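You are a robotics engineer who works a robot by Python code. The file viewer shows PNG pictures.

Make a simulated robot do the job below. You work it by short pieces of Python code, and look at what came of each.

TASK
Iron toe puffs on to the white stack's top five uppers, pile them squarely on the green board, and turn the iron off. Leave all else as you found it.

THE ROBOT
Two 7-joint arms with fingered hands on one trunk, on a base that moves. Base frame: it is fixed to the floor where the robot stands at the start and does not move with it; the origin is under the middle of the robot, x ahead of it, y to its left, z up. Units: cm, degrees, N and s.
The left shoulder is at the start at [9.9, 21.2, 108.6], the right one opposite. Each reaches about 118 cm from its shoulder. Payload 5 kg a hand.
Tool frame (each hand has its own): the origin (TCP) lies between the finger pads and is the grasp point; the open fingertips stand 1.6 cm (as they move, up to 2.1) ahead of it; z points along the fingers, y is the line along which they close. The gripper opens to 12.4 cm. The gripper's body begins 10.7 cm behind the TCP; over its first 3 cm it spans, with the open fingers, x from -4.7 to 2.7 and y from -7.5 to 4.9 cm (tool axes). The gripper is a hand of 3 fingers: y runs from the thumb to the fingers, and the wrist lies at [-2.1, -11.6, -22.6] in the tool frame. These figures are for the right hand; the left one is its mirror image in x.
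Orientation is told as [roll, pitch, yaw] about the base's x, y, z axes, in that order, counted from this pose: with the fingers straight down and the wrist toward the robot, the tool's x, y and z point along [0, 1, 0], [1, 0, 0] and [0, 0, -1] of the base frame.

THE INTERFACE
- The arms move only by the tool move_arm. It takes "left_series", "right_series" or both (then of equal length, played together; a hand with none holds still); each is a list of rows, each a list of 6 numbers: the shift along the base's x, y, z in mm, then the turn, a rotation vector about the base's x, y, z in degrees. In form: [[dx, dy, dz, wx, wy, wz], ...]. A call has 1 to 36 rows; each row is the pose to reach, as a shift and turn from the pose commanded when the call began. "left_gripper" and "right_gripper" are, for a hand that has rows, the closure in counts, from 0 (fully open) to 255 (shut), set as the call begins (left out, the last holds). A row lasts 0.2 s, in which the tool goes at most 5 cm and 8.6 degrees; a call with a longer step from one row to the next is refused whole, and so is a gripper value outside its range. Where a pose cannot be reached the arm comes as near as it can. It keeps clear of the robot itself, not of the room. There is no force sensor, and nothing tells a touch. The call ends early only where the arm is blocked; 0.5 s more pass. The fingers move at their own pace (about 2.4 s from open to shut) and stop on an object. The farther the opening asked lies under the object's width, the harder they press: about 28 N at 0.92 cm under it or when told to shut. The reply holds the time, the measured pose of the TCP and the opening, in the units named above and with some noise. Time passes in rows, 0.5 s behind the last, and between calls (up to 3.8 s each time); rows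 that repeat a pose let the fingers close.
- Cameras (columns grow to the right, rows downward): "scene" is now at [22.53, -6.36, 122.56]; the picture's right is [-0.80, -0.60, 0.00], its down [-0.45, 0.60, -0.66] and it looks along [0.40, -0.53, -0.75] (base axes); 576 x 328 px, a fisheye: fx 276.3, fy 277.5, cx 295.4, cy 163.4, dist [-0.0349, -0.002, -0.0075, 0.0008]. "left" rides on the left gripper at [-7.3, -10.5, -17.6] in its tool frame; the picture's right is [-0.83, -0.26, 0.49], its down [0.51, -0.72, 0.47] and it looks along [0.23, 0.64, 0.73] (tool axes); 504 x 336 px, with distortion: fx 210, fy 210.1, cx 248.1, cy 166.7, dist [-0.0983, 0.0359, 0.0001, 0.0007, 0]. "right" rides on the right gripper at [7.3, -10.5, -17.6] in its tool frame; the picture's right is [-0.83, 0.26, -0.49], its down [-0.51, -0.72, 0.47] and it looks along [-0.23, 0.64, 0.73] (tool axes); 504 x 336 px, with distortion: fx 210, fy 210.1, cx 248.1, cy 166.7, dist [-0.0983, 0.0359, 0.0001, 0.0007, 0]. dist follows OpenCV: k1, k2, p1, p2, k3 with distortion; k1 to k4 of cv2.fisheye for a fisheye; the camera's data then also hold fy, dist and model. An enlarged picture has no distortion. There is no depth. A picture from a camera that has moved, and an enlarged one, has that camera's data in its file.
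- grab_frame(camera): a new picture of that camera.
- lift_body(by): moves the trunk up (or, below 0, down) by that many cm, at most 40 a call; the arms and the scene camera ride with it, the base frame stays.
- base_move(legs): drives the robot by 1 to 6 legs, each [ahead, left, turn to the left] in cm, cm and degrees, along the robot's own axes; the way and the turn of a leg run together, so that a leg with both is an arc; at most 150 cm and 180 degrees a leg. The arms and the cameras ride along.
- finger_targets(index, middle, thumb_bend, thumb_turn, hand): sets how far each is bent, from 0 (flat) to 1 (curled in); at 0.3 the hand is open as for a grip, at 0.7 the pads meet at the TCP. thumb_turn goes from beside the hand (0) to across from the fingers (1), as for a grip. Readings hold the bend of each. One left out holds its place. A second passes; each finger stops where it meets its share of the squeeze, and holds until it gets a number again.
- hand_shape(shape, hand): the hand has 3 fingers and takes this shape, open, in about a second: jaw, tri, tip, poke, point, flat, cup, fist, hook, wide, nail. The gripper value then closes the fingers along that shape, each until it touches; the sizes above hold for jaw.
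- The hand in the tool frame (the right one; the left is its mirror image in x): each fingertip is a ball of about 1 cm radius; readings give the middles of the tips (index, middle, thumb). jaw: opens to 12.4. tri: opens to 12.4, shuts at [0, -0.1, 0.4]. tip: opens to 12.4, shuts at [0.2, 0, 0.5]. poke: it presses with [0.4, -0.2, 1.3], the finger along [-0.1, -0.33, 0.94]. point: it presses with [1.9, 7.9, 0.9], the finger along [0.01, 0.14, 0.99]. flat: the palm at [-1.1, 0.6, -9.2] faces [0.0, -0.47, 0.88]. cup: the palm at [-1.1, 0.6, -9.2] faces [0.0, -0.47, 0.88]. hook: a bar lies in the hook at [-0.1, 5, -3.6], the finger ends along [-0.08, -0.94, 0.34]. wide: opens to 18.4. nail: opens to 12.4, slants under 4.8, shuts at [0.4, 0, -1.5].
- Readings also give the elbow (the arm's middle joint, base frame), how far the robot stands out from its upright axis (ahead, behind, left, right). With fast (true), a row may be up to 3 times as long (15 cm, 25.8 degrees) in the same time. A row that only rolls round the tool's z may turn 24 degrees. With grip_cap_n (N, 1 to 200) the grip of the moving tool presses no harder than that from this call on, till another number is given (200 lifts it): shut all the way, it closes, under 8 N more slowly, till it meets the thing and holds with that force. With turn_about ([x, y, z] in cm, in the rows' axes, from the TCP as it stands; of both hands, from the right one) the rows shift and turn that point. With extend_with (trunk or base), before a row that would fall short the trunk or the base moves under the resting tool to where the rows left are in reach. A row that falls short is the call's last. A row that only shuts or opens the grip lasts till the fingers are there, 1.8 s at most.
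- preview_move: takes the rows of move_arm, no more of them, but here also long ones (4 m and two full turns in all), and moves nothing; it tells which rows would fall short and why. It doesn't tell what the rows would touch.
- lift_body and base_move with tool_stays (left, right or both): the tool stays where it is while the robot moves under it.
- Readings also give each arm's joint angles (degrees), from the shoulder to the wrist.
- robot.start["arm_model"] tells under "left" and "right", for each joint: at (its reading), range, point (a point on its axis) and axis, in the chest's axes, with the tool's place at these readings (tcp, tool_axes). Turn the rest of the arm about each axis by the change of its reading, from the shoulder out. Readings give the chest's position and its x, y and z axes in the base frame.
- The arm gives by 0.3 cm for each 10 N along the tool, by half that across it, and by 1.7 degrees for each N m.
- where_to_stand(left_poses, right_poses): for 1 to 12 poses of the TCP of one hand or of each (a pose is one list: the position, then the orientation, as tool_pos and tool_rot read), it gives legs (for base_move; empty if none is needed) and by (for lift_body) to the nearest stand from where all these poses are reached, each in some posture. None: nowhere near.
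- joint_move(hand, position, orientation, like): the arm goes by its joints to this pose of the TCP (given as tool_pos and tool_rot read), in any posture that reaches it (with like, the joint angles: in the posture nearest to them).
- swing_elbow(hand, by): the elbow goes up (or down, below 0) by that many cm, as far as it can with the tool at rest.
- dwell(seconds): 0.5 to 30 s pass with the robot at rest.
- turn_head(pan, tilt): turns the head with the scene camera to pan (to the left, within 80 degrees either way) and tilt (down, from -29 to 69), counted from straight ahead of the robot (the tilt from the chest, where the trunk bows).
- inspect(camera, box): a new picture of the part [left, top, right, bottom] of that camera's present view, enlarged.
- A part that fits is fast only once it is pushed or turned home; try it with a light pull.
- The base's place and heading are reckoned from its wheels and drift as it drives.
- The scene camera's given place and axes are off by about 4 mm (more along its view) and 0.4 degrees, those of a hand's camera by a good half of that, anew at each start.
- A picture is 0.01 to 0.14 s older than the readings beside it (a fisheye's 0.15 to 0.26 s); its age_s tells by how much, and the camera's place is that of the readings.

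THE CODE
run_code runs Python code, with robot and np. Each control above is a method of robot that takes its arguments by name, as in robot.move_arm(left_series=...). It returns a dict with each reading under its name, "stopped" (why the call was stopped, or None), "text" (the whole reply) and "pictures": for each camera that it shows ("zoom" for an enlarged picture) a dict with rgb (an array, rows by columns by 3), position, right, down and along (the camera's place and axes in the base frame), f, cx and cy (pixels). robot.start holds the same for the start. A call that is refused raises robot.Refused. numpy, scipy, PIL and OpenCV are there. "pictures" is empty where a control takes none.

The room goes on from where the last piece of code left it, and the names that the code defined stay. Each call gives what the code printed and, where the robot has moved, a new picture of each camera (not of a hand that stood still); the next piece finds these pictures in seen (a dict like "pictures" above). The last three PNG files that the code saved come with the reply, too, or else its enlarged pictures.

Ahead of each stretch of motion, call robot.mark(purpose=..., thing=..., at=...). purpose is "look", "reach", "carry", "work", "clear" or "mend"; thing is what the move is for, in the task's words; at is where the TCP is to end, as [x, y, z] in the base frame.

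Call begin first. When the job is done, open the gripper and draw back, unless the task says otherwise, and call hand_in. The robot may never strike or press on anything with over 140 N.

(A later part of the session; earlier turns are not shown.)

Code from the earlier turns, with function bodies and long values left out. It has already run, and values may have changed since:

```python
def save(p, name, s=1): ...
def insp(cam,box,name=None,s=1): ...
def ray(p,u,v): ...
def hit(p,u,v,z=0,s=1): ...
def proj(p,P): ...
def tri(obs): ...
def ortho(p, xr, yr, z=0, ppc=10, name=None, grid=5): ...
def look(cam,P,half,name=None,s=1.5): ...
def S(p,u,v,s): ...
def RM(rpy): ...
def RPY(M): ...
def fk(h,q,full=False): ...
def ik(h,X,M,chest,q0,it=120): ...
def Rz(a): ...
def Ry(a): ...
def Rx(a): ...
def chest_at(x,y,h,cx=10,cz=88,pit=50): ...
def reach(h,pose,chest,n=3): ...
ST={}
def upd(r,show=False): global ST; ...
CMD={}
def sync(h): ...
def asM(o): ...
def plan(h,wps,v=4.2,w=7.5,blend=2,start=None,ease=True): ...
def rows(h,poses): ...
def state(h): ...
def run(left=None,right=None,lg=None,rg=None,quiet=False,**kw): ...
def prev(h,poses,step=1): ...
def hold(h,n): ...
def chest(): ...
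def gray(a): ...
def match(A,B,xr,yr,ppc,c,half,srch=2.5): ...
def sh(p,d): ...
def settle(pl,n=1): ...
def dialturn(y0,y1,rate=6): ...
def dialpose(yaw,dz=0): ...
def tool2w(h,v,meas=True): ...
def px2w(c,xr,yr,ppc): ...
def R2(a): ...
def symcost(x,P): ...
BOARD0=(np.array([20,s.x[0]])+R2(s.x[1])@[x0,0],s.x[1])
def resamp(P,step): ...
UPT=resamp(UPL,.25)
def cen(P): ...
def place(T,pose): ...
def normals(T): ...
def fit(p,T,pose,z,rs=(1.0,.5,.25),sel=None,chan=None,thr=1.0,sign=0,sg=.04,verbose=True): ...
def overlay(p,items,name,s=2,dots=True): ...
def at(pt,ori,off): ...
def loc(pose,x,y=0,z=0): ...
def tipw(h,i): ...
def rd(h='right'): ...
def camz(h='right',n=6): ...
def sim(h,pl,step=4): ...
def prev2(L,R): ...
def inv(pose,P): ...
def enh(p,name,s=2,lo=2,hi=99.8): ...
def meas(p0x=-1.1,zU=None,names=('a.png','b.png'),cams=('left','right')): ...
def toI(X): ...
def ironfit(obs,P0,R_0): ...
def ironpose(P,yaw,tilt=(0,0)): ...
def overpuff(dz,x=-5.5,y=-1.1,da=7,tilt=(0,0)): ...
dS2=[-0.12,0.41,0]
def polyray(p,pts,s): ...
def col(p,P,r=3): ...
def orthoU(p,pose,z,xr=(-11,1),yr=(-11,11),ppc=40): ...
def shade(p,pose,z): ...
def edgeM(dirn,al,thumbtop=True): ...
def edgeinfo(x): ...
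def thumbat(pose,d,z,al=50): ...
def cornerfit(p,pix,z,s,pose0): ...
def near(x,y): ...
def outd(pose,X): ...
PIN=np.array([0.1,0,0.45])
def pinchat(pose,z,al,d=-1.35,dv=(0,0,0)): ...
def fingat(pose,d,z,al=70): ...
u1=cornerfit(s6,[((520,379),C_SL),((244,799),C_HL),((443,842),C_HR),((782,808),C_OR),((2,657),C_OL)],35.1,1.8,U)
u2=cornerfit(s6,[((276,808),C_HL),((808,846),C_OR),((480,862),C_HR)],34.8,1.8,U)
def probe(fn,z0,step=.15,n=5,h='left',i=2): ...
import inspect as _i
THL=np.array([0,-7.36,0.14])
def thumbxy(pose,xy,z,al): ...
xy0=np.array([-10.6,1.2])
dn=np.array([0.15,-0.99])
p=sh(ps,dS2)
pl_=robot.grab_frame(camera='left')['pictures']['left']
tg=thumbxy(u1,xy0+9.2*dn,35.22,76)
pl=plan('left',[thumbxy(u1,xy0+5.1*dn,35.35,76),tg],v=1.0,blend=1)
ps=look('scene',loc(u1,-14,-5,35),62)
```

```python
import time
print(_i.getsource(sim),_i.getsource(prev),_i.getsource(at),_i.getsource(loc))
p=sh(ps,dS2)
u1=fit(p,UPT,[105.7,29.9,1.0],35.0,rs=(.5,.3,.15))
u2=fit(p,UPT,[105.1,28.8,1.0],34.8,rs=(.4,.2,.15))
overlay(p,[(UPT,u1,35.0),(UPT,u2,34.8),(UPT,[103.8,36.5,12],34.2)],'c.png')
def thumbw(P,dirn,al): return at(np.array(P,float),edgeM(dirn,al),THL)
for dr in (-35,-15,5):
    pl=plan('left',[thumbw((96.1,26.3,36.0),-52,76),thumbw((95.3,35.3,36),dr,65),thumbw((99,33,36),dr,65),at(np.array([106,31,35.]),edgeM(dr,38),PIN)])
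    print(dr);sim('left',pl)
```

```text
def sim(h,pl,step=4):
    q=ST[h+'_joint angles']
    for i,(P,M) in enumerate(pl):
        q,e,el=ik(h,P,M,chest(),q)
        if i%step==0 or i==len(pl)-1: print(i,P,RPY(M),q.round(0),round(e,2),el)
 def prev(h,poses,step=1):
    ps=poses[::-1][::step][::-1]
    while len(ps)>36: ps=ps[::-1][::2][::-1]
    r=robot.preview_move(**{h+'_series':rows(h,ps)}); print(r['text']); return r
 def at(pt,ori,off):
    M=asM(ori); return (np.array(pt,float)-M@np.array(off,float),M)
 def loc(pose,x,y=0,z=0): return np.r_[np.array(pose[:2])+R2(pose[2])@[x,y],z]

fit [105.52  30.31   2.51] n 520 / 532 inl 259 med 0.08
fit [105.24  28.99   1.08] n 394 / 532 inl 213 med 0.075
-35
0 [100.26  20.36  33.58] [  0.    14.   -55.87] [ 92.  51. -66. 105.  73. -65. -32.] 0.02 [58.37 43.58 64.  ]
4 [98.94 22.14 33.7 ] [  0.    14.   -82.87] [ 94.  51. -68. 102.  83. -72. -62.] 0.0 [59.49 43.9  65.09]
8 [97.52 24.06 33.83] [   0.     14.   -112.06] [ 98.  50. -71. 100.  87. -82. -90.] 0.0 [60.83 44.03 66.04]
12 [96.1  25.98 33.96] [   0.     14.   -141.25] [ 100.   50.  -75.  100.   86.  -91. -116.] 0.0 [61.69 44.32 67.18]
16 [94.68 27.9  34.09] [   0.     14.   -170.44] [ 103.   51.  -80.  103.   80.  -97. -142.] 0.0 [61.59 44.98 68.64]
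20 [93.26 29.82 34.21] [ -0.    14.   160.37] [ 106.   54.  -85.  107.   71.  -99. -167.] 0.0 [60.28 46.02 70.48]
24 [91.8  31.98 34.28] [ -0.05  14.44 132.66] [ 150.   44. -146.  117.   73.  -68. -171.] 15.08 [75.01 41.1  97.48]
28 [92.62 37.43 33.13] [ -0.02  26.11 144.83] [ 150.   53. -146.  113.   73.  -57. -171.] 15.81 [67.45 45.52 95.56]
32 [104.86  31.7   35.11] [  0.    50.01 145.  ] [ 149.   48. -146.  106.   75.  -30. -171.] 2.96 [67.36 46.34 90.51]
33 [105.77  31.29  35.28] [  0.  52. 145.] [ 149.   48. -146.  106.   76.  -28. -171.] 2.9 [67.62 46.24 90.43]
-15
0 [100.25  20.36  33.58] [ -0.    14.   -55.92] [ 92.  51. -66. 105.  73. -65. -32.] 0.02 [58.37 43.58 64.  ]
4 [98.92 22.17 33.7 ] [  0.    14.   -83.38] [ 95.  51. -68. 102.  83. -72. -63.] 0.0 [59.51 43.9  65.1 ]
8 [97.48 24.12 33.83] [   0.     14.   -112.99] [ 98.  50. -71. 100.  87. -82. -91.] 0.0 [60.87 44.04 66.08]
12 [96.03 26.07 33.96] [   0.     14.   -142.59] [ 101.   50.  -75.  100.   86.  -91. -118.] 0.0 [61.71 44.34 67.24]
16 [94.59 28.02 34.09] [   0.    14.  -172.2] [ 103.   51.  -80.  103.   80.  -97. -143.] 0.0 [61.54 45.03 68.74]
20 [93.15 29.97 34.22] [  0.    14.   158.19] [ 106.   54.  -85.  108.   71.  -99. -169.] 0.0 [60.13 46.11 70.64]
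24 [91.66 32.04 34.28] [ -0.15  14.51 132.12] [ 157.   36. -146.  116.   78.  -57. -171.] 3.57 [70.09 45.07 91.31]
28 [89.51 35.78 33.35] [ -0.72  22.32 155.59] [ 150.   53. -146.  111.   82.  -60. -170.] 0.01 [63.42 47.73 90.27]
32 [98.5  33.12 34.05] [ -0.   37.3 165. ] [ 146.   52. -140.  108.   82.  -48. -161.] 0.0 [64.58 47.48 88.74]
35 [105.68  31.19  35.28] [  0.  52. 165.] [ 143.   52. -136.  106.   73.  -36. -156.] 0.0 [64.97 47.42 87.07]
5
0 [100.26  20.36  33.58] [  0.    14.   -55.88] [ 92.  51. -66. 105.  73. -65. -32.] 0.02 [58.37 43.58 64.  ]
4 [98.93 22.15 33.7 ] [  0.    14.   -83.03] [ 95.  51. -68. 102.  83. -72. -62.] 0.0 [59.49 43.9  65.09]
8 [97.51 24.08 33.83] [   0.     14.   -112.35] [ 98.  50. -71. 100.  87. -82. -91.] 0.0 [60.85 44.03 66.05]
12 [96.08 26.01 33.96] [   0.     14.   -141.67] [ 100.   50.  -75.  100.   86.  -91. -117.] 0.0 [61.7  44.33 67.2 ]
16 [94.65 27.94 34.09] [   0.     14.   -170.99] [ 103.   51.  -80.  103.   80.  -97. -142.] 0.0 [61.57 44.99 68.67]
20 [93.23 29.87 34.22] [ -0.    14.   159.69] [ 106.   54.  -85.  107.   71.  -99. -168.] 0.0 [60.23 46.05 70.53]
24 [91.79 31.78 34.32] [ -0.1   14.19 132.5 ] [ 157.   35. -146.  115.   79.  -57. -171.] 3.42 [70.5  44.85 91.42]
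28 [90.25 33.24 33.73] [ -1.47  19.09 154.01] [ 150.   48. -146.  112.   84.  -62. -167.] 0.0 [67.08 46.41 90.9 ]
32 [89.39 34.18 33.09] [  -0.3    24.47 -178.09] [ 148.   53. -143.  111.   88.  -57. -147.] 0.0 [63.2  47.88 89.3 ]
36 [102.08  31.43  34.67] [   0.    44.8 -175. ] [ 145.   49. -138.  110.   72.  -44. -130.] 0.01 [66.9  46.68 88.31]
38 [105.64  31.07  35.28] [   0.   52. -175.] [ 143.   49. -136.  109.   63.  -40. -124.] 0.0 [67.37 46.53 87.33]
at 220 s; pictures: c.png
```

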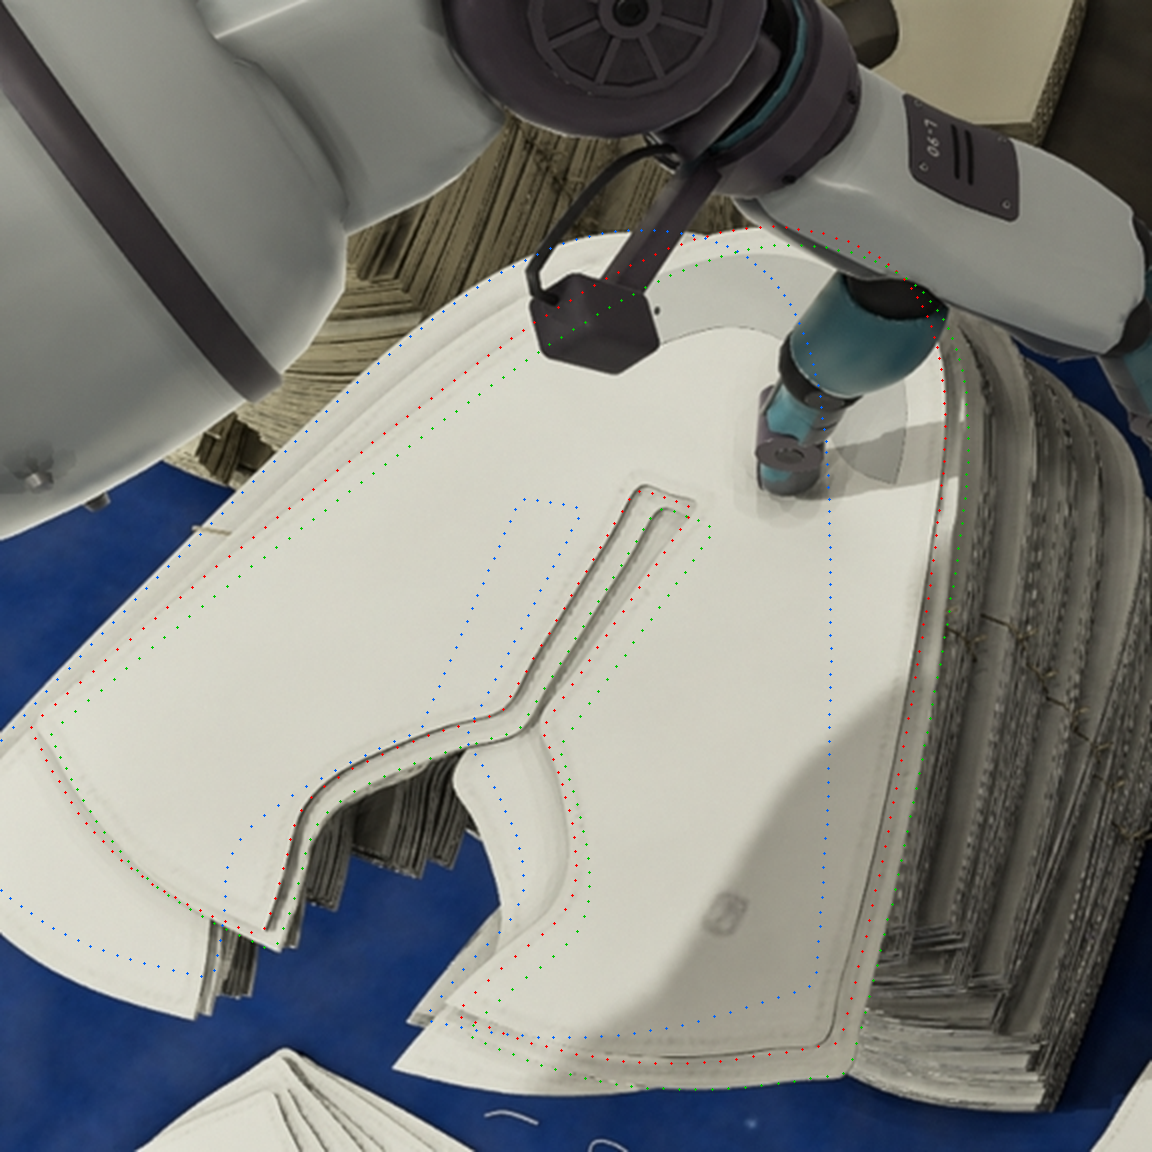

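```python
def thumbw(P,out,al): return at(np.array(P,float),RM([0,90-al,out]),THL)
def pinchw(P,out,al): return at(np.array(P,float),RM([0,90-al,out]),PIN)
for dr in (-35,-15,5):
    pl=plan('left',[thumbw((96.1,26.3,36.0),-52,76),thumbw((95.3,35.3,36),dr,65),thumbw((99,33,36),dr,65),pinchw([106,31,35.],dr,38),pinchw([100,40,52.],dr,38),pinchw([60,55,35.],dr,45),pinchw([32,42,3.],dr-6,45)])
    print(dr);sim('left',pl,5)
print(chest())
```

```text
-35
0 [100.44  21.08  33.84] [ -0.1   14.67 -52.03] [ 92.  51. -66. 105.  71. -65. -28.] 0.01 [58.22 43.7  64.16]
5 [104.99  29.58  33.65] [ -0.    32.52 -35.  ] [ 99.  43. -69.  90.  65. -80. -15.] 0.0 [65.85 41.74 64.83]
10 [103.24  35.2   43.76] [  0.  52. -35.] [ 110.   41.  -73.   86.   66. -102.  -16.] 0.0 [70.43 42.02 69.91]
15 [90.78 43.26 48.27] [  0.    50.35 -35.  ] [ 108.   60.  -69.  100.   71. -100.  -20.] 0.0 [56.79 47.84 74.14]
20 [72.55 50.1  40.55] [  0.    47.16 -35.  ] [ 95.  82. -71. 110.  71. -79. -27.] 0.0 [39.47 48.42 80.06]
25 [55.94 52.75 30.45] [  0.    45.   -35.91] [ 83.  93. -82. 109.  68. -53. -32.] 0.0 [32.11 46.59 85.69]
30 [42.73 46.62 15.37] [ -0.    45.   -38.74] [ 71.  87. -95. 104.  46. -33. -14.] 0.01 [33.41 46.71 80.41]
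35 [32.17 41.72  3.32] [  0.  45. -41.] [ 57.  76. -97.  91.  18. -23.  11.] 0.0 [34.29 44.76 70.97]
-15
0 [100.47  20.82  33.87] [ -0.11  14.33 -51.93] [ 91.  51. -66. 106.  71. -65. -28.] 0.01 [58.2  43.67 64.1 ]
5 [101.97  31.92  33.17] [ -0.39  23.8  -19.28] [ 93.  52. -63.  96.  65. -70.  -2.] 0.0 [58.57 44.14 65.16]
10 [105.99  31.21  35.69] [ -0.    49.06 -15.  ] [105.  36. -70.  76.  65. -96.  -0.] 0.0 [72.55 38.74 65.59]
15 [99.84 39.53 50.76] [ -0.    51.85 -15.  ] [ 111.   47.  -67.   86.   72. -108.   -3.] 0.0 [66.71 44.69 72.59]
20 [82.64 46.44 44.79] [ -0.    48.91 -15.  ] [ 99.  69. -65. 101.  74. -94.  -7.] 0.0 [48.56 48.62 75.15]
25 [64.66 53.18 37.17] [  0.    45.77 -15.  ] [ 86.  88. -70. 105.  77. -69. -17.] 0.0 [35.   47.53 83.23]
30 [50.44 50.24 24.08] [ -0.    45.   -17.11] [ 74.  91. -83. 105.  68. -45. -14.] 0.0 [32.71 46.77 84.1 ]
35 [37.42 44.19  9.21] [ -0.    45.   -19.89] [ 62.  82. -93.  95.  46. -26.   4.] 0.01 [34.02 46.15 76.08]
38 [32.26 41.79  3.32] [ -0.  45. -21.] [ 55.  76. -93.  88.  34. -21.  14.] 0.0 [34.05 44.74 71.16]
5
0 [100.46  20.74  33.89] [ -0.12  14.22 -51.85] [ 91.  51. -65. 106.  71. -65. -28.] 0.01 [58.17 43.67 64.09]
5 [101.43  30.    33.53] [ -1.42  20.8  -17.51] [ 91.  53. -62.  99.  64. -68.   2.] 0.0 [57.07 44.37 65.04]
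10 [105.87  32.87  33.63] [ 0.   32.31  5.  ] [ 97.  44. -63.  86.  62. -81.  18.] 0.0 [64.47 41.92 64.18]
15 [103.4   35.37  43.66] [ 0. 52.  5.] [ 107.   41.  -64.   77.   71. -104.   14.] 0.0 [69.67 41.77 68.43]
20 [90.99 43.44 48.31] [-0.   50.36  5.  ] [ 103.   59.  -61.   92.   76. -103.   11.] 0.0 [56.46 47.41 72.45]
25 [72.73 50.28 40.57] [ 0.   47.17  5.  ] [ 88.  80. -62. 101.  79. -82.   3.] 0.0 [39.6  48.28 78.9 ]
30 [56.09 52.96 30.48] [ 0.   45.    4.09] [ 75.  92. -72. 101.  81. -55.  -5.] 0.0 [32.87 46.87 85.21]
35 [42.88 46.81 15.39] [ 0.   45.    1.26] [ 63.  87. -84.  97.  67. -33.   3.] 0.0 [33.32 46.65 80.25]
40 [32.32 41.89  3.32] [ 0. 45. -1.] [ 53.  76. -89.  85.  51. -19.  16.] 0.0 [33.66 44.64 71.28]
(array([ 56.58, -18.11,  87.66]), array([[ 0.63, -0.39,  0.67],
       [ 0.26,  0.92,  0.28],
       [-0.73,  0.  ,  0.69]]))
at 220 s; pictures: none, as the robot has not moved
```

```python
THL=np.array([0,-7.2,0.2])
tg=thumbw((95.0,31.3,35.95),0,62)
robot.mark(purpose="reach",thing="top upper",at=list(map(float,tg[0])))
pl=plan('left',[thumbw((96.0,26.4,36.3),-50,76),thumbw((95.3,30.5,36.4),-12,66),tg],v=2.5,blend=1)
r=run(left=pl,grip_cap_n=1.5)
print(tipw('left',2),ST['left_fingertips'],ST['left_bend'])
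r=upd(robot.finger_targets(thumb_bend=0.55,hand='left'))
print(r['text']);print(tipw('left',2),ST['left_fingertips'],ST['left_bend'])
ps=look('scene',loc(u1,-14,0,35),62)
ortho(sh(ps,dS2),(68,112),(8,52),35,20,'a.png',grid=5)
```

```text
left t 222.4 pos [101.58, 31.45, 32.73] rot [0.0, 27.7, 0.0] | cmd [101.45  31.3   32.75] [ 0. 28.  0.] | w 11.89 tips [[-0.79, 7.06, 0.34], [1.46, 7.27, 0.45], [-0.02, -7.23, 0.23]] q [92.8, 50.3, -63.2, 95.5, 59.7, -74.9, 18.1] elb [59.3, 43.72, 64.57]
[95.07 31.43 35.89] [[-0.79, 7.06, 0.34], [1.46, 7.27, 0.45], [-0.02, -7.23, 0.23]] [0.3, 0.3, 0.33, 0.97]
clock: 223.3
left_tool_pos: [101.59, 31.31, 32.72]
left_tool_rot: [0.3, 27.7, -0.1]
left_gripper_width: 12.55
left_shape: fingers
left_bend: [0.3, 0.3, 0.34, 0.97]
left_fingertips: [[-0.79, 7.06, 0.34], [1.46, 7.27, 0.45], [-0.24, -6.84, 0.3]]
left_joint angles: [92.8, 50.3, -63.3, 95.6, 59.6, -75.0, 18.0]
left_elbow: [59.3, 43.72, 64.57]
right_tool_pos: [53.94, -79.74, 13.18]
right_tool_rot: [0.4, -0.1, 21.1]
right_gripper_width: 4.14
right_shape: nail
right_bend: [0.68, 0.93, 0.49, 1.0]
right_fingertips: [[0.46, 3.02, -1.55], [-1.27, -0.45, -5.54], [0.3, -3.14, -1.64]]
right_joint angles: [1.2, 69.0, -79.4, 82.9, 91.3, 72.6, -13.0]
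right_elbow: [69.62, -82.62, 71.86]
trunk travel left (down, up): [-6.5, 49.8]
robot x, y, heading: [42.8, -23.88, 22.9]
stands out: [86.2, 30.2, 65.3, 72.2]
chest position: [56.6, -18.1, 87.66]
chest axes: [[0.6318, 0.2641, -0.7287], [-0.3857, 0.9226, 0.0], [0.6724, 0.281, 0.6848]]
head pan, tilt: [0.0, 62.0]
[95.39 31.08 35.63] [[-0.79, 7.06, 0.34], [1.46, 7.27, 0.45], [-0.24, -6.84, 0.3]] [0.3, 0.3, 0.34, 0.97]
at 223 s; pictures: scene, left, a.png
```

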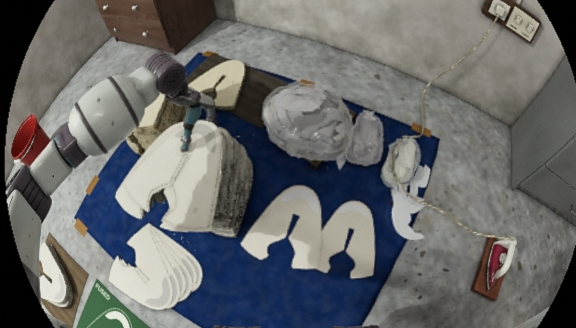

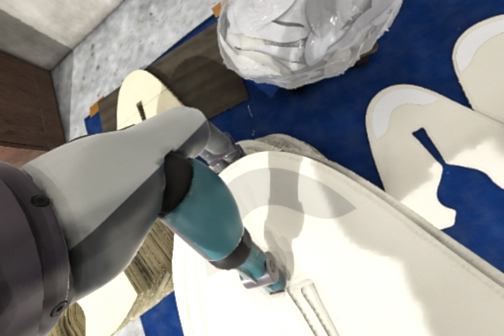

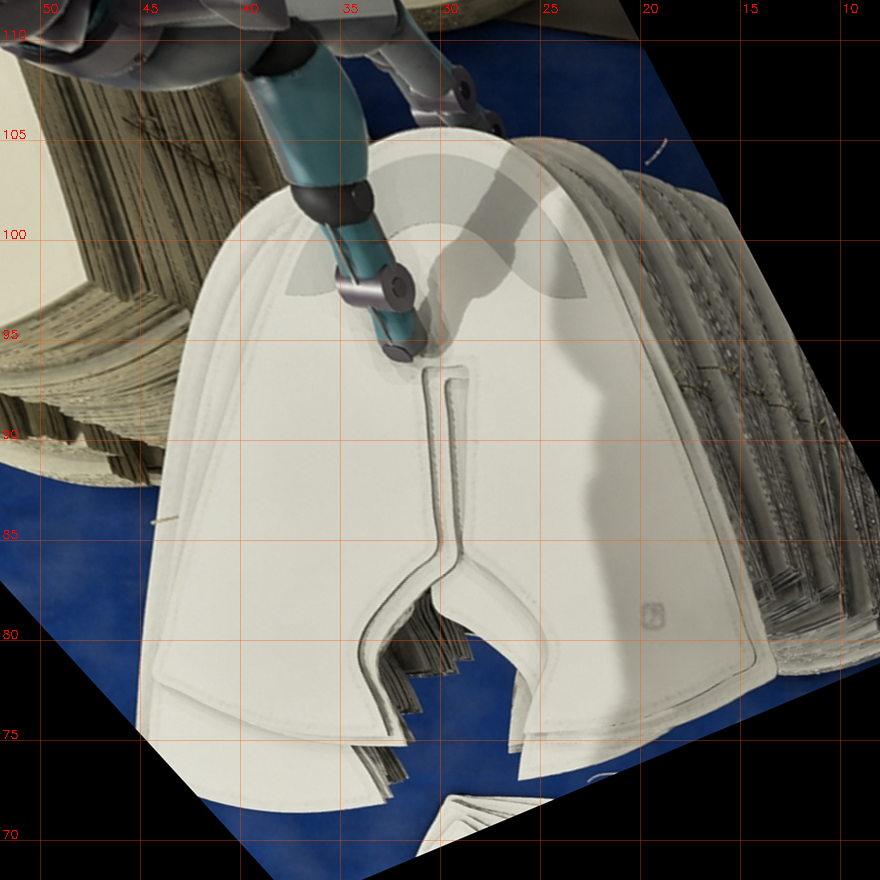

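```python
P0,M0=CMD['left']
tg=(P0+[3.5,0,0.05],M0)
robot.mark(purpose="work",thing="top upper",at=list(map(float,tg[0])))
r=run(left=plan('left',[tg],v=.6,blend=1))
print(tipw('left',2),ST['left_fingertips'],ST['left_bend'])
ps=look('scene',loc(u1,-13,0,35),62)
ortho(sh(ps,dS2),(68,112),(8,52),35,20,'a.png',grid=5)
```

```text
left t 225.1 pos [105.02, 31.31, 32.93] rot [0.3, 27.8, -0.1] | cmd [104.95  31.3   32.8 ] [ 0. 28.  0.] | w 12.23 tips [[-0.79, 7.06, 0.34], [1.46, 7.27, 0.45], [-0.18, -6.64, 0.38]] q [94.7, 46.5, -63.1, 90.7, 59.6, -76.1, 16.4] elb [62.44, 42.53, 63.69]
[98.97 31.14 35.69] [[-0.79, 7.06, 0.34], [1.46, 7.27, 0.45], [-0.18, -6.64, 0.38]] [0.3, 0.3, 0.34, 0.97]
at 225 s; pictures: scene, left, a.png
```

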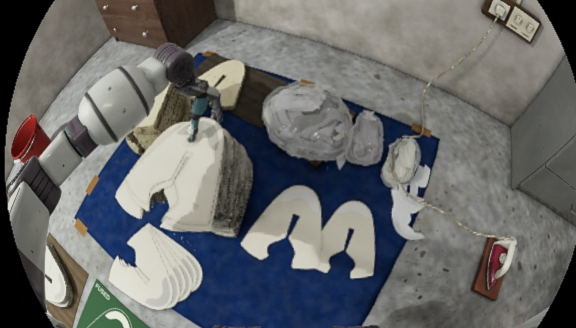

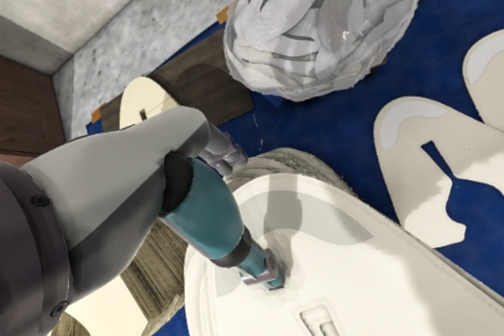

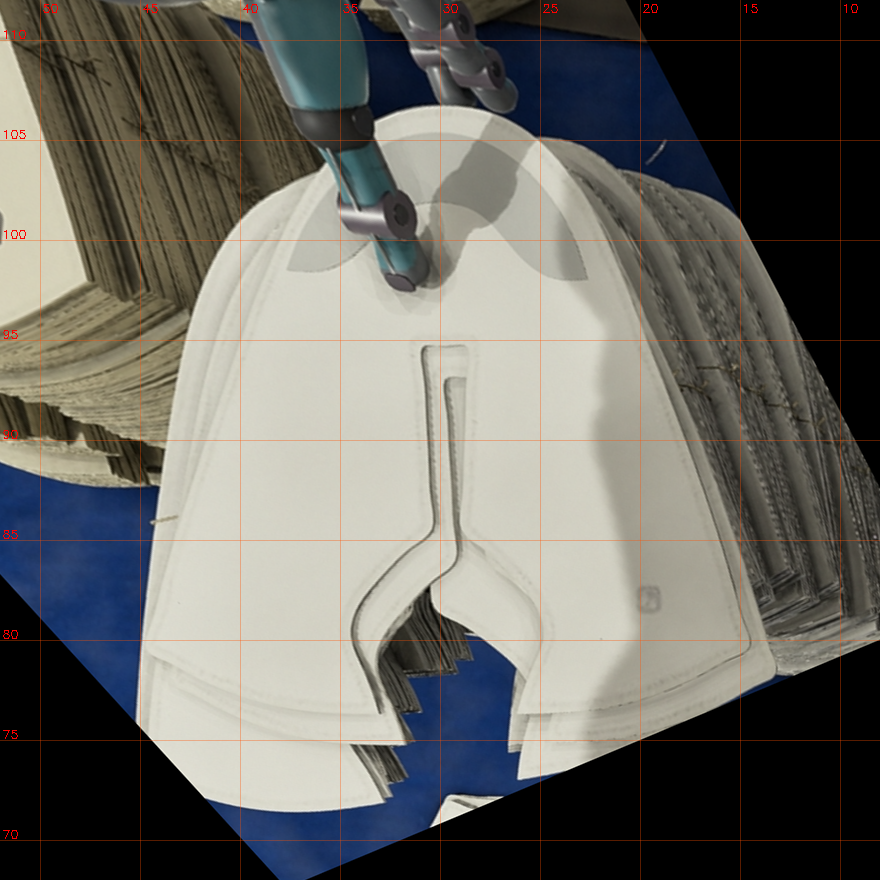

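```python
P0,M0=CMD['left']
tg=(P0+[2.2,0,-0.05],M0)
robot.mark(purpose="work",thing="top upper",at=list(map(float,tg[0])))
pl=[(P0+[0,0,-.04],M0)]+plan('left',[tg],v=.45,blend=1,start=(P0+[0,0,-.04],M0))
r=run(left=pl,grip_cap_n=3)
print(tipw('left',2),ST['left_fingertips'],ST['left_bend'])
ps=look('scene',loc(u1,-12,0,35),62)
ortho(sh(ps,dS2),(68,112),(8,52),35,20,'a.png',grid=5)
```

```text
left t 226.8 pos [107.24, 31.29, 32.86] rot [0.3, 28.0, 0.0] | cmd [107.15  31.3   32.75] [ 0. 28.  0.] | w 12.0 tips [[-0.79, 7.06, 0.34], [1.46, 7.27, 0.45], [-0.33, -6.38, 0.4]] q [96.0, 43.9, -63.0, 87.2, 59.5, -76.6, 15.1] elb [64.33, 41.63, 63.59]
[101.42  30.96  35.5 ] [[-0.79, 7.06, 0.34], [1.46, 7.27, 0.45], [-0.33, -6.38, 0.4]] [0.3, 0.3, 0.35, 0.97]
at 227 s; pictures: scene, left, a.png
```

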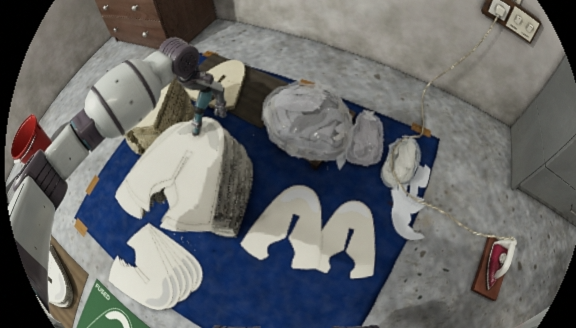

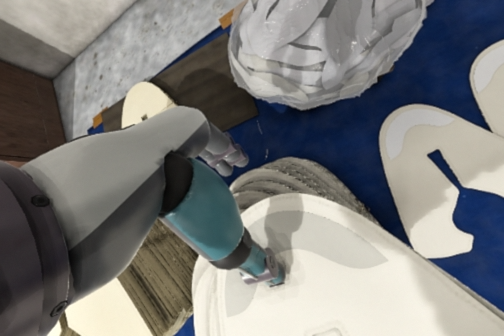

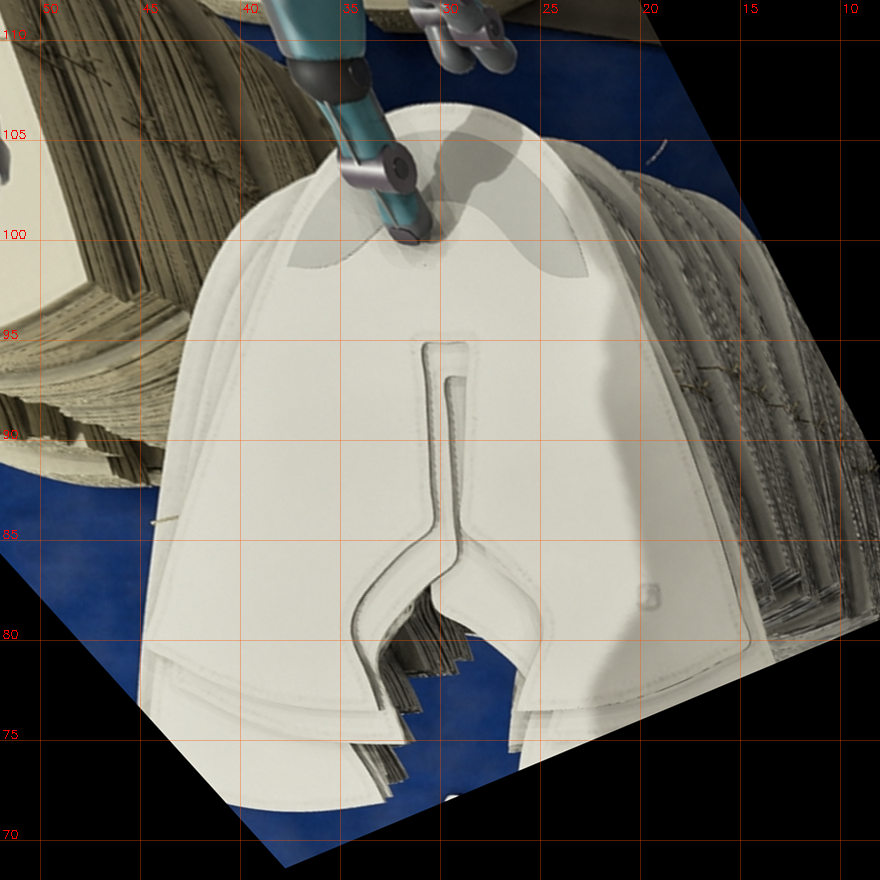

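```python
p=sh(ps,dS2)
u1=fit(p,UPT,[106.9,29.9,1.0],35.0,rs=(.5,.3,.15))
pL=look('left',[103,30,35],75)
for z in (34.4,34.7,35.0):
    sel=(UPT[:,0]>-9)
    a=fit(p,UPT,u1,z,rs=(.5,.3,.15),sel=sel);b=fit(pL,UPT,u1,z,rs=(.5,.3,.15),sel=sel)
overlay(pL,[(UPT,u1,35.0),(UPT,u2,34.8)],'b.png',1.6)
overlay(p,[(UPT,u1,35.0),(UPT,u2,34.8)],'c.png',1.6)
```

```text
fit [106.97  29.84   0.45] n 529 / 532 inl 267 med 0.079
fit [107.24  30.12  -0.17] n 107 / 110 inl 82 med 0.039
fit [107.17  29.31  -1.78] n 100 / 110 inl 72 med 0.014
fit [107.07  30.     0.32] n 107 / 110 inl 90 med 0.031
fit [107.15  29.37  -0.98] n 98 / 110 inl 81 med 0.01
fit [106.9   29.89   0.81] n 105 / 110 inl 86 med 0.027
fit [107.11  29.57   1.  ] n 96 / 110 inl 77 med 0.025
at 227 s; pictures: b.png, c.png
```

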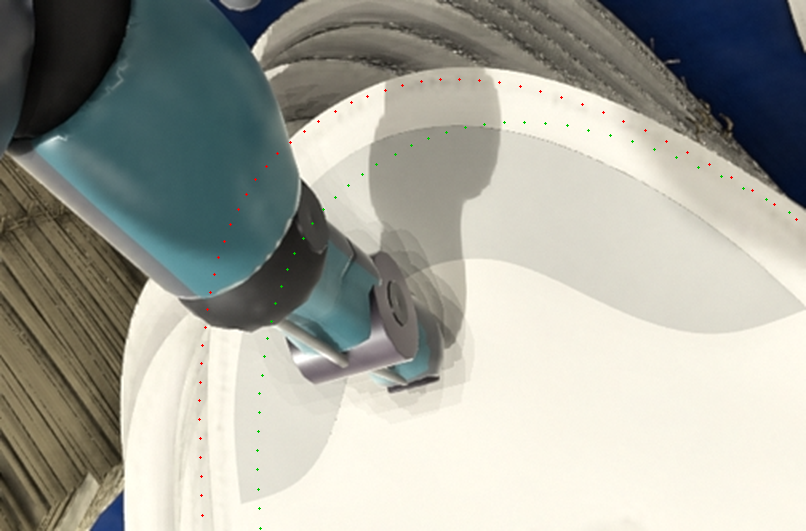

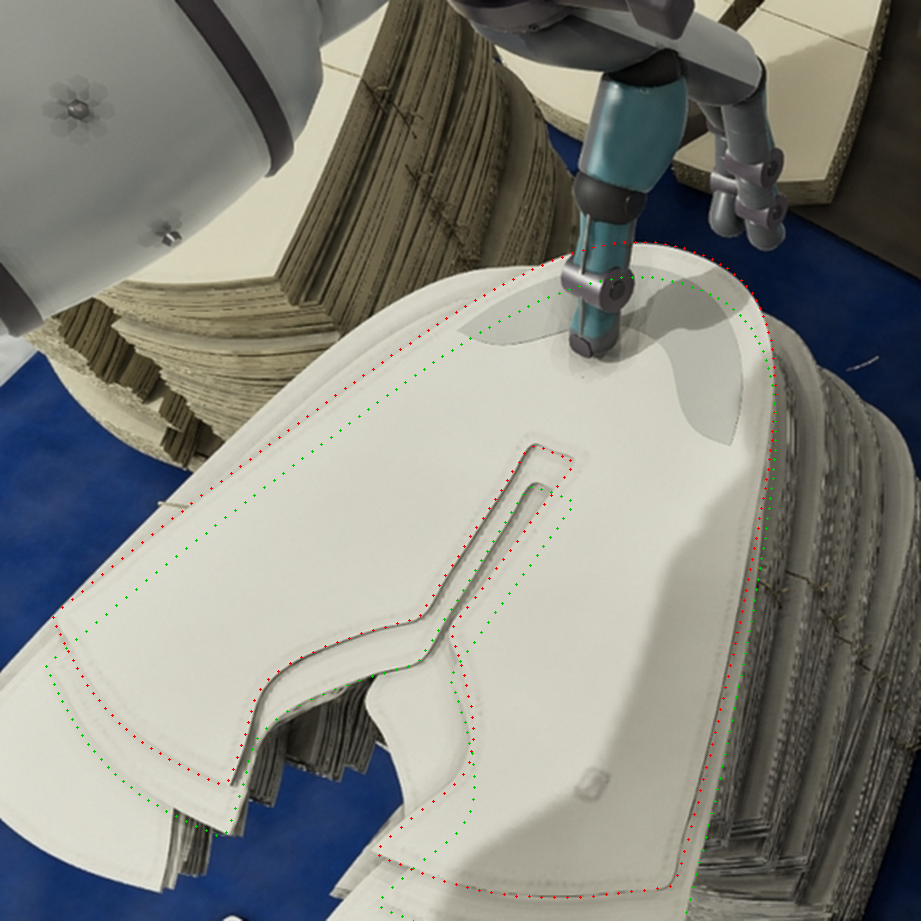

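```python
tg=pinchw([105.9,29.8,34.85],3,35)
robot.mark(purpose="reach",thing="top upper",at=list(map(float,tg[0])))
P0,M0=CMD['left']
pl=plan('left',[(P0+[0,0,.8],RM([0,33,0])),tg],v=1.5,w=5,blend=1)
r=run(left=pl,lg=170,grip_cap_n=8)
print(tipw('left',0),tipw('left',1),tipw('left',2),ST['left_fingertips'],ST['left_bend'])
ps=look('scene',[104,30,35],30,'a.png',1.2)
pL=look('left',[104,30,35],75,'b.png',1.3)
```

```text
left t 228.7 pos [106.35, 29.67, 35.25] rot [0.5, 54.6, 3.5] | cmd [106.27  29.72  35.11] [-0. 55.  3.] | w 7.31 tips [[-0.84, 3.21, 0.48], [1.48, 3.01, 0.53], [-0.03, -6.1, 0.4]] q [104.2, 32.5, -68.3, 69.0, 67.5, -100.2, 13.5] elb [74.29, 37.16, 64.81]
[107.86  28.93  32.35] [107.58  31.23  32.5 ] [102.5   29.41  39.99] [[-0.84, 3.21, 0.48], [1.48, 3.01, 0.53], [-0.03, -6.1, 0.4]] [0.56, 0.56, 0.37, 0.99]
at 229 s; pictures: scene, left, a.png, b.png
```

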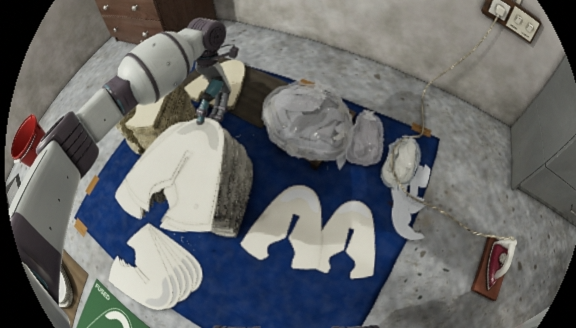

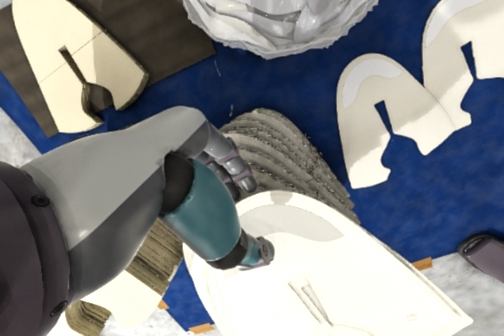

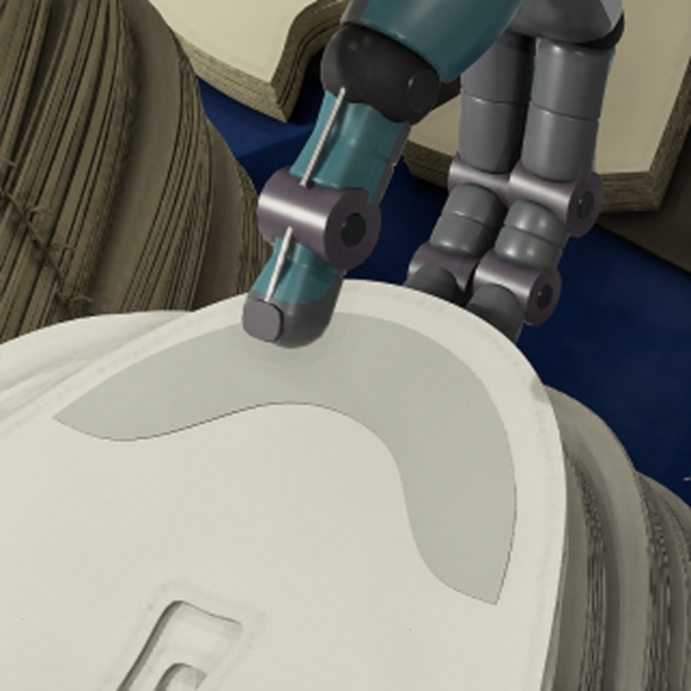

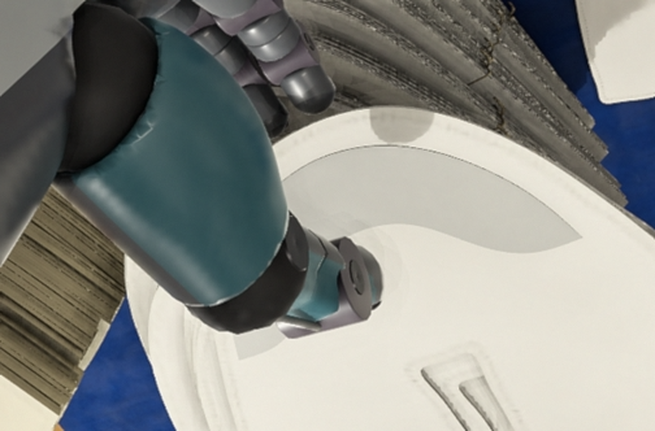

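```python
r=upd(robot.finger_targets(index=.71,middle=.71,thumb_bend=0.76,hand='left'))
print(tipw('left',0),tipw('left',1),tipw('left',2),ST['left_fingertips'],ST['left_bend'],ST['clock'])
ps=look('scene',[104,30,35],30,'a.png',1.2)
pL=look('left',[104,30,35],75,'b.png',1.3)
```

```text
[106.99  28.77  33.28] [106.9   31.27  33.46] [105.78  29.29  35.79] [[-0.92, 1.96, 0.65], [1.58, 1.84, 0.51], [-0.33, -0.77, 0.18]] [0.62, 0.63, 0.64, 1.0] 230.7
at 231 s; pictures: scene, left, a.png, b.png
```

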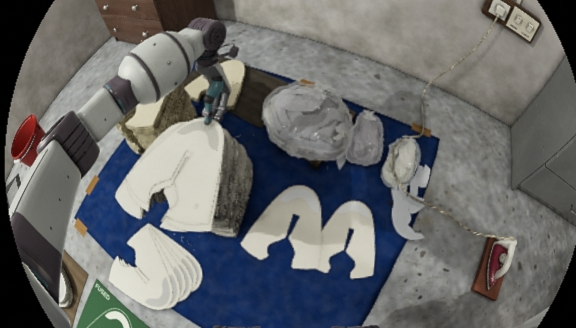

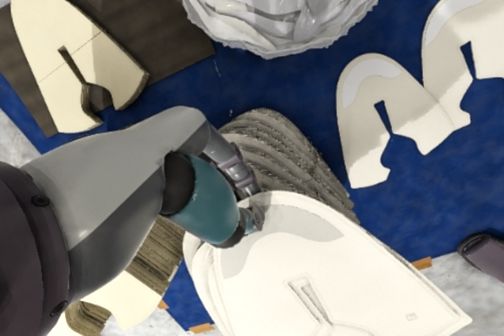

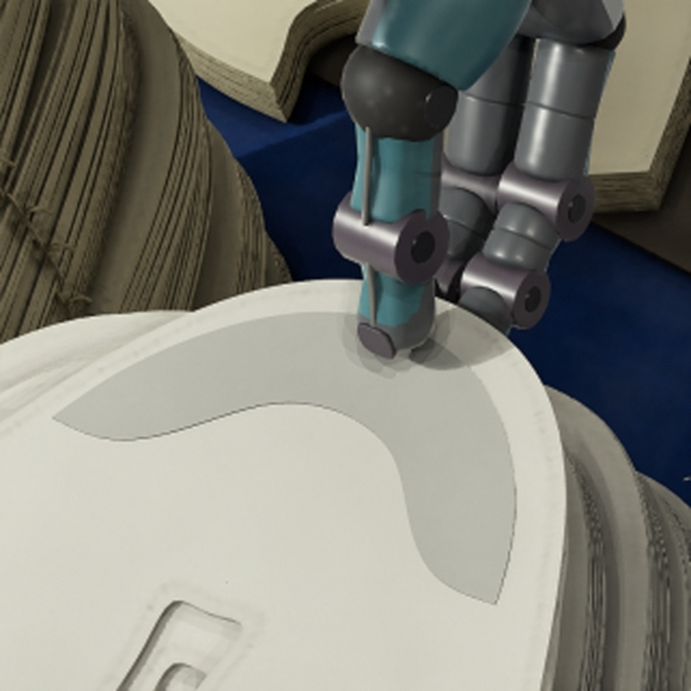

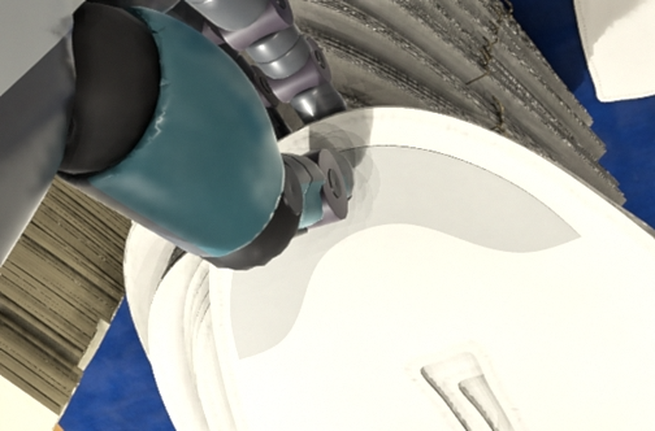

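```python
P0,M0=CMD['left']
r=run(left=[(P0,M0)]*3,quiet=True)
print(tipw('left',0),tipw('left',1),tipw('left',2),ST['left_fingertips'],ST['left_bend'],ST['clock'])
f=np.array(ST['left_fingertips']);gap=np.linalg.norm(f[0]-f[2]);print(gap)
if gap<2.55:
    tg=(P0+[0,0,4],M0)
    robot.mark(purpose="carry",thing="top upper",at=list(map(float,tg[0])))
    r=run(left=plan('left',[tg],v=1.0,blend=1))
    print(ST['left_fingertips'])
ps=look('scene',[98,30,36],45,'a.png',1.2)
pL=look('left',[100,30,36],110,'b.png',1.3)
```

```text
[106.95  28.7   33.48] [106.55  31.28  34.38] [106.24  29.21  35.46] [[-0.99, 1.77, 0.57], [1.61, 0.89, 0.27], [-0.44, -0.24, 0.0]] [0.64, 0.71, 0.73, 1.0] 231.8
2.1604397700468296
left t 233.3 pos [106.18, 29.65, 39.14] rot [0.3, 54.9, 3.2] | cmd [106.27  29.72  39.11] [-0. 55.  3.] | w 0.55 tips [[-0.99, 1.77, 0.57], [1.55, 0.81, 0.31], [-0.44, -0.24, 0.0]] q [105.7, 33.5, -66.9, 71.9, 68.7, -103.8, 14.7] elb [74.16, 37.92, 65.75]
[[-0.99, 1.77, 0.57], [1.55, 0.81, 0.31], [-0.44, -0.24, 0.0]]
at 233 s; pictures: scene, left, a.png, b.png
```

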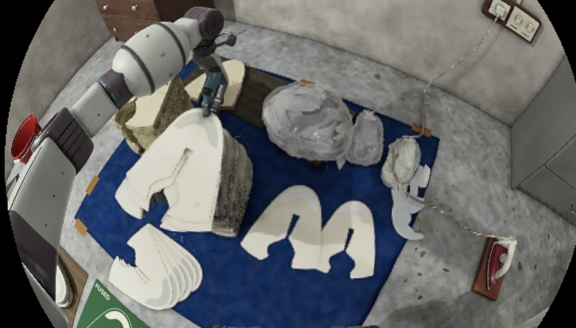

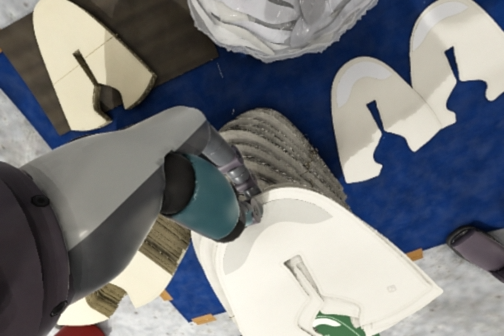

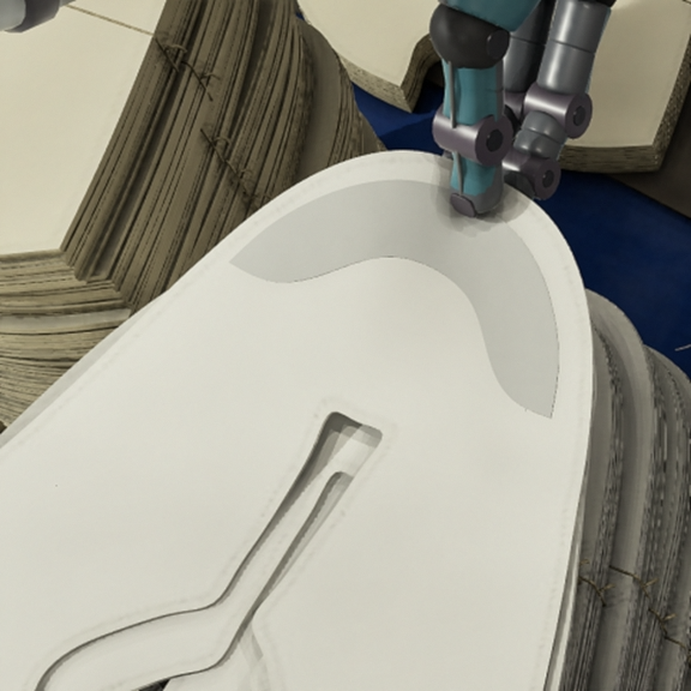

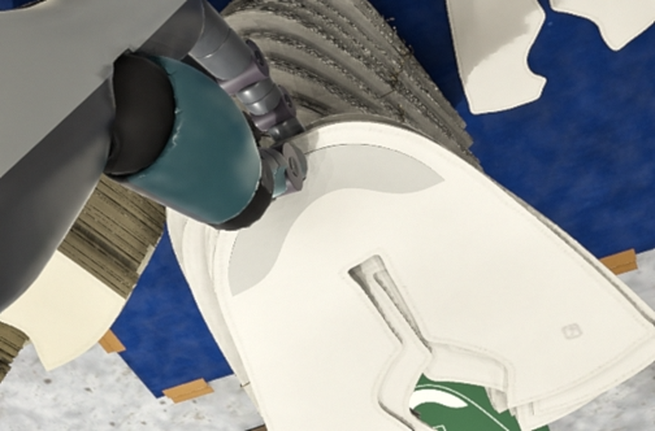

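```python
P0,M0=CMD['left']
tg=(P0+[-1.5,0,-0.3],M0)
robot.mark(purpose="reach",thing="top upper",at=list(map(float,tg[0])))
r=run(left=[(P0,M0)]+plan('left',[tg],v=.6,blend=1),lg=222)
print(tipw('left',0),tipw('left',1),tipw('left',2))
r=run(left=[tg]*2,lg=255)
print(tipw('left',0),tipw('left',1),tipw('left',2))
ps=look('scene',[98,30,36],45,'a.png',1.2)
pL=look('left',[100,30,36],110,'b.png',1.3)
```

```text
left t 235.2 pos [104.6, 29.77, 38.7] rot [0.2, 55.0, 3.2] | cmd [104.77  29.72  38.81] [-0. 55.  3.] | w 1.49 tips [[-0.87, 1.9, 0.51], [1.6, 1.8, 0.54], [0.03, -1.92, 0.4]] q [105.2, 35.5, -67.7, 74.7, 69.6, -103.2, 15.8] elb [72.74, 38.67, 65.79]
[105.32  28.94  36.85] [105.1   31.4   36.92] [103.17  29.72  40.04]
left t 236.5 pos [104.61, 29.77, 38.7] rot [0.2, 55.0, 3.2] | cmd [104.77  29.72  38.81] [-0. 55.  3.] | w 0.0 tips [[-0.92, 0.68, 0.57], [1.6, 0.41, 0.48], [0.03, -1.14, 0.49]] q [105.2, 35.4, -67.7, 74.6, 69.6, -103.2, 15.8] elb [72.74, 38.67, 65.79]
[104.58  28.85  37.81] [104.37  31.36  38.09] [103.55  29.74  39.35]
at 237 s; pictures: scene, left, a.png, b.png
```

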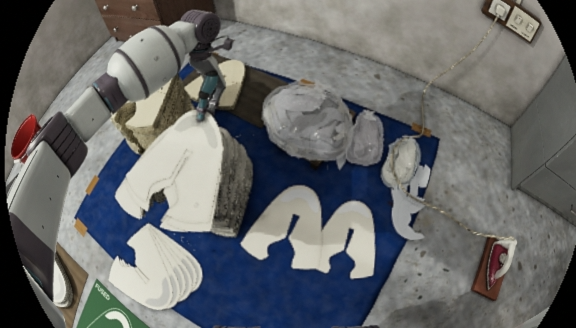

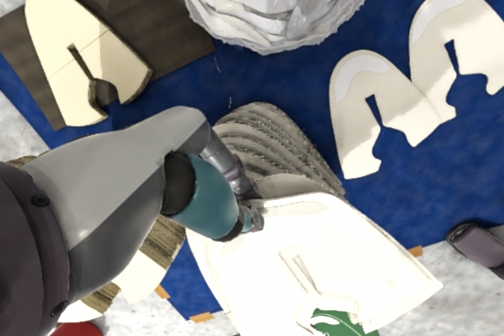

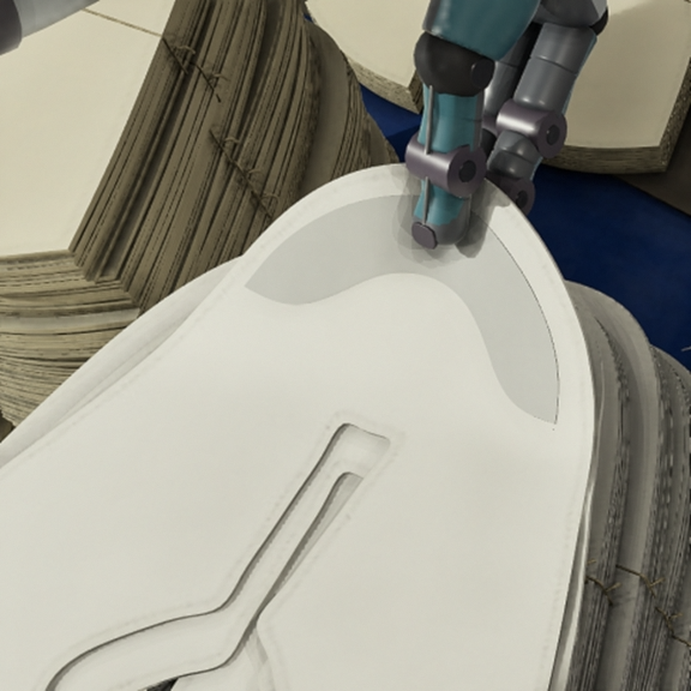

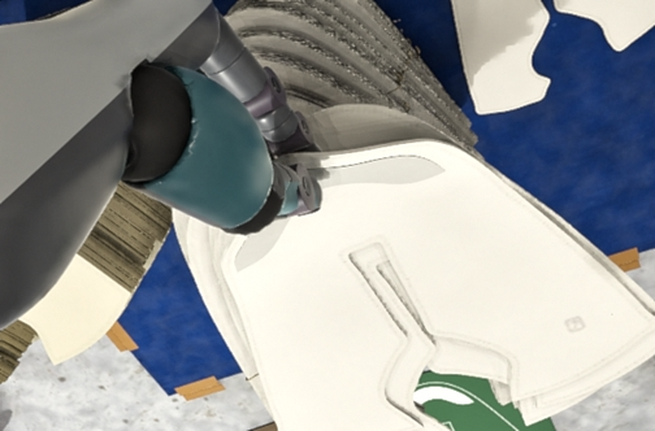

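```python
wps=[pinchw([103,30,44],3,38),pinchw([97,31,53],2,50),pinchw([88,33,63],0,62)]
pl=plan('left',wps,v=3.5)
sim('left',pl,3)
robot.mark(purpose="carry",thing="top upper",at=list(map(float,wps[-1][0])))
r=run(left=pl)
pL=r['pictures']['left'];pS=r['pictures']['scene']
ps=look('scene',[86,32,48],100,'a.png',1.2)
```

```text
0 [104.54  29.75  39.7 ] [ 0.   54.51  3.  ] [ 106.   36.  -67.   76.   70. -104.   16.] 0.01 [72.41 39.03 66.19]
3 [100.92  30.32  47.93] [-0.04 47.17  2.57] [ 106.   45.  -63.   92.   73. -104.   21.] 0.0 [66.53 43.41 69.21]
6 [94.89 31.44 56.01] [-0.05 36.82  1.44] [ 105.   58.  -56.  109.   77. -101.   24.] 0.0 [57.65 47.32 73.16]
9 [88.82 32.77 62.72] [-0.02 28.81  0.13] [105.  70. -50. 121.  82. -96.  23.] 0.0 [48.83 49.08 77.82]
10 [88.21 32.9  63.4 ] [ 0. 28.  0.] [105.  71. -49. 122.  83. -96.  23.] 0.02 [47.9  49.15 78.37]
left t 239.3 pos [88.08, 32.62, 63.56] rot [0.1, 27.7, 0.2] | cmd [88.21 32.9  63.4 ] [ 0. 28.  0.] | w 0.0 tips [[-0.92, 0.68, 0.57], [1.58, 0.41, 0.4], [0.03, -1.14, 0.49]] q [103.8, 71.1, -48.5, 122.4, 82.5, -95.3, 23.8] elb [47.75, 49.17, 78.59]
Traceback (most recent call last):
  File "code125", line 6, in <module>
    pL=r['pictures']['left'];pS=r['pictures']['scene']
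       ~~~~~~~~~~~~~^^^^^^^^
KeyError: 'left'
at 239 s; pictures: scene, left
```

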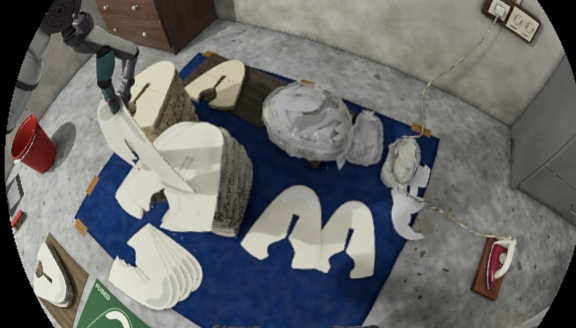

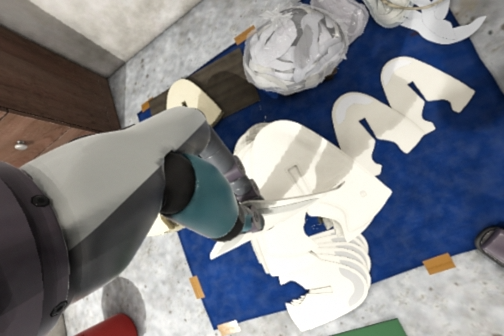

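```python
ps=look('scene',[86,32,46],85,'a.png',1.3)
pL=look('left',[86,32,40],110,'b.png',1.3)
b0=robot.start['pictures']['scene'] if 'pictures' in robot.start else None
import os;print(sorted(os.listdir('pics'))[-5:], BOARD0)
```

```text
['534_zoom.png', '535_left.json', '535_left.png', '536_zoom.json', '536_zoom.png'] (array([33.34, 45.42]), np.float64(-3.914782305475696))
at 240 s; pictures: a.png, b.png
```

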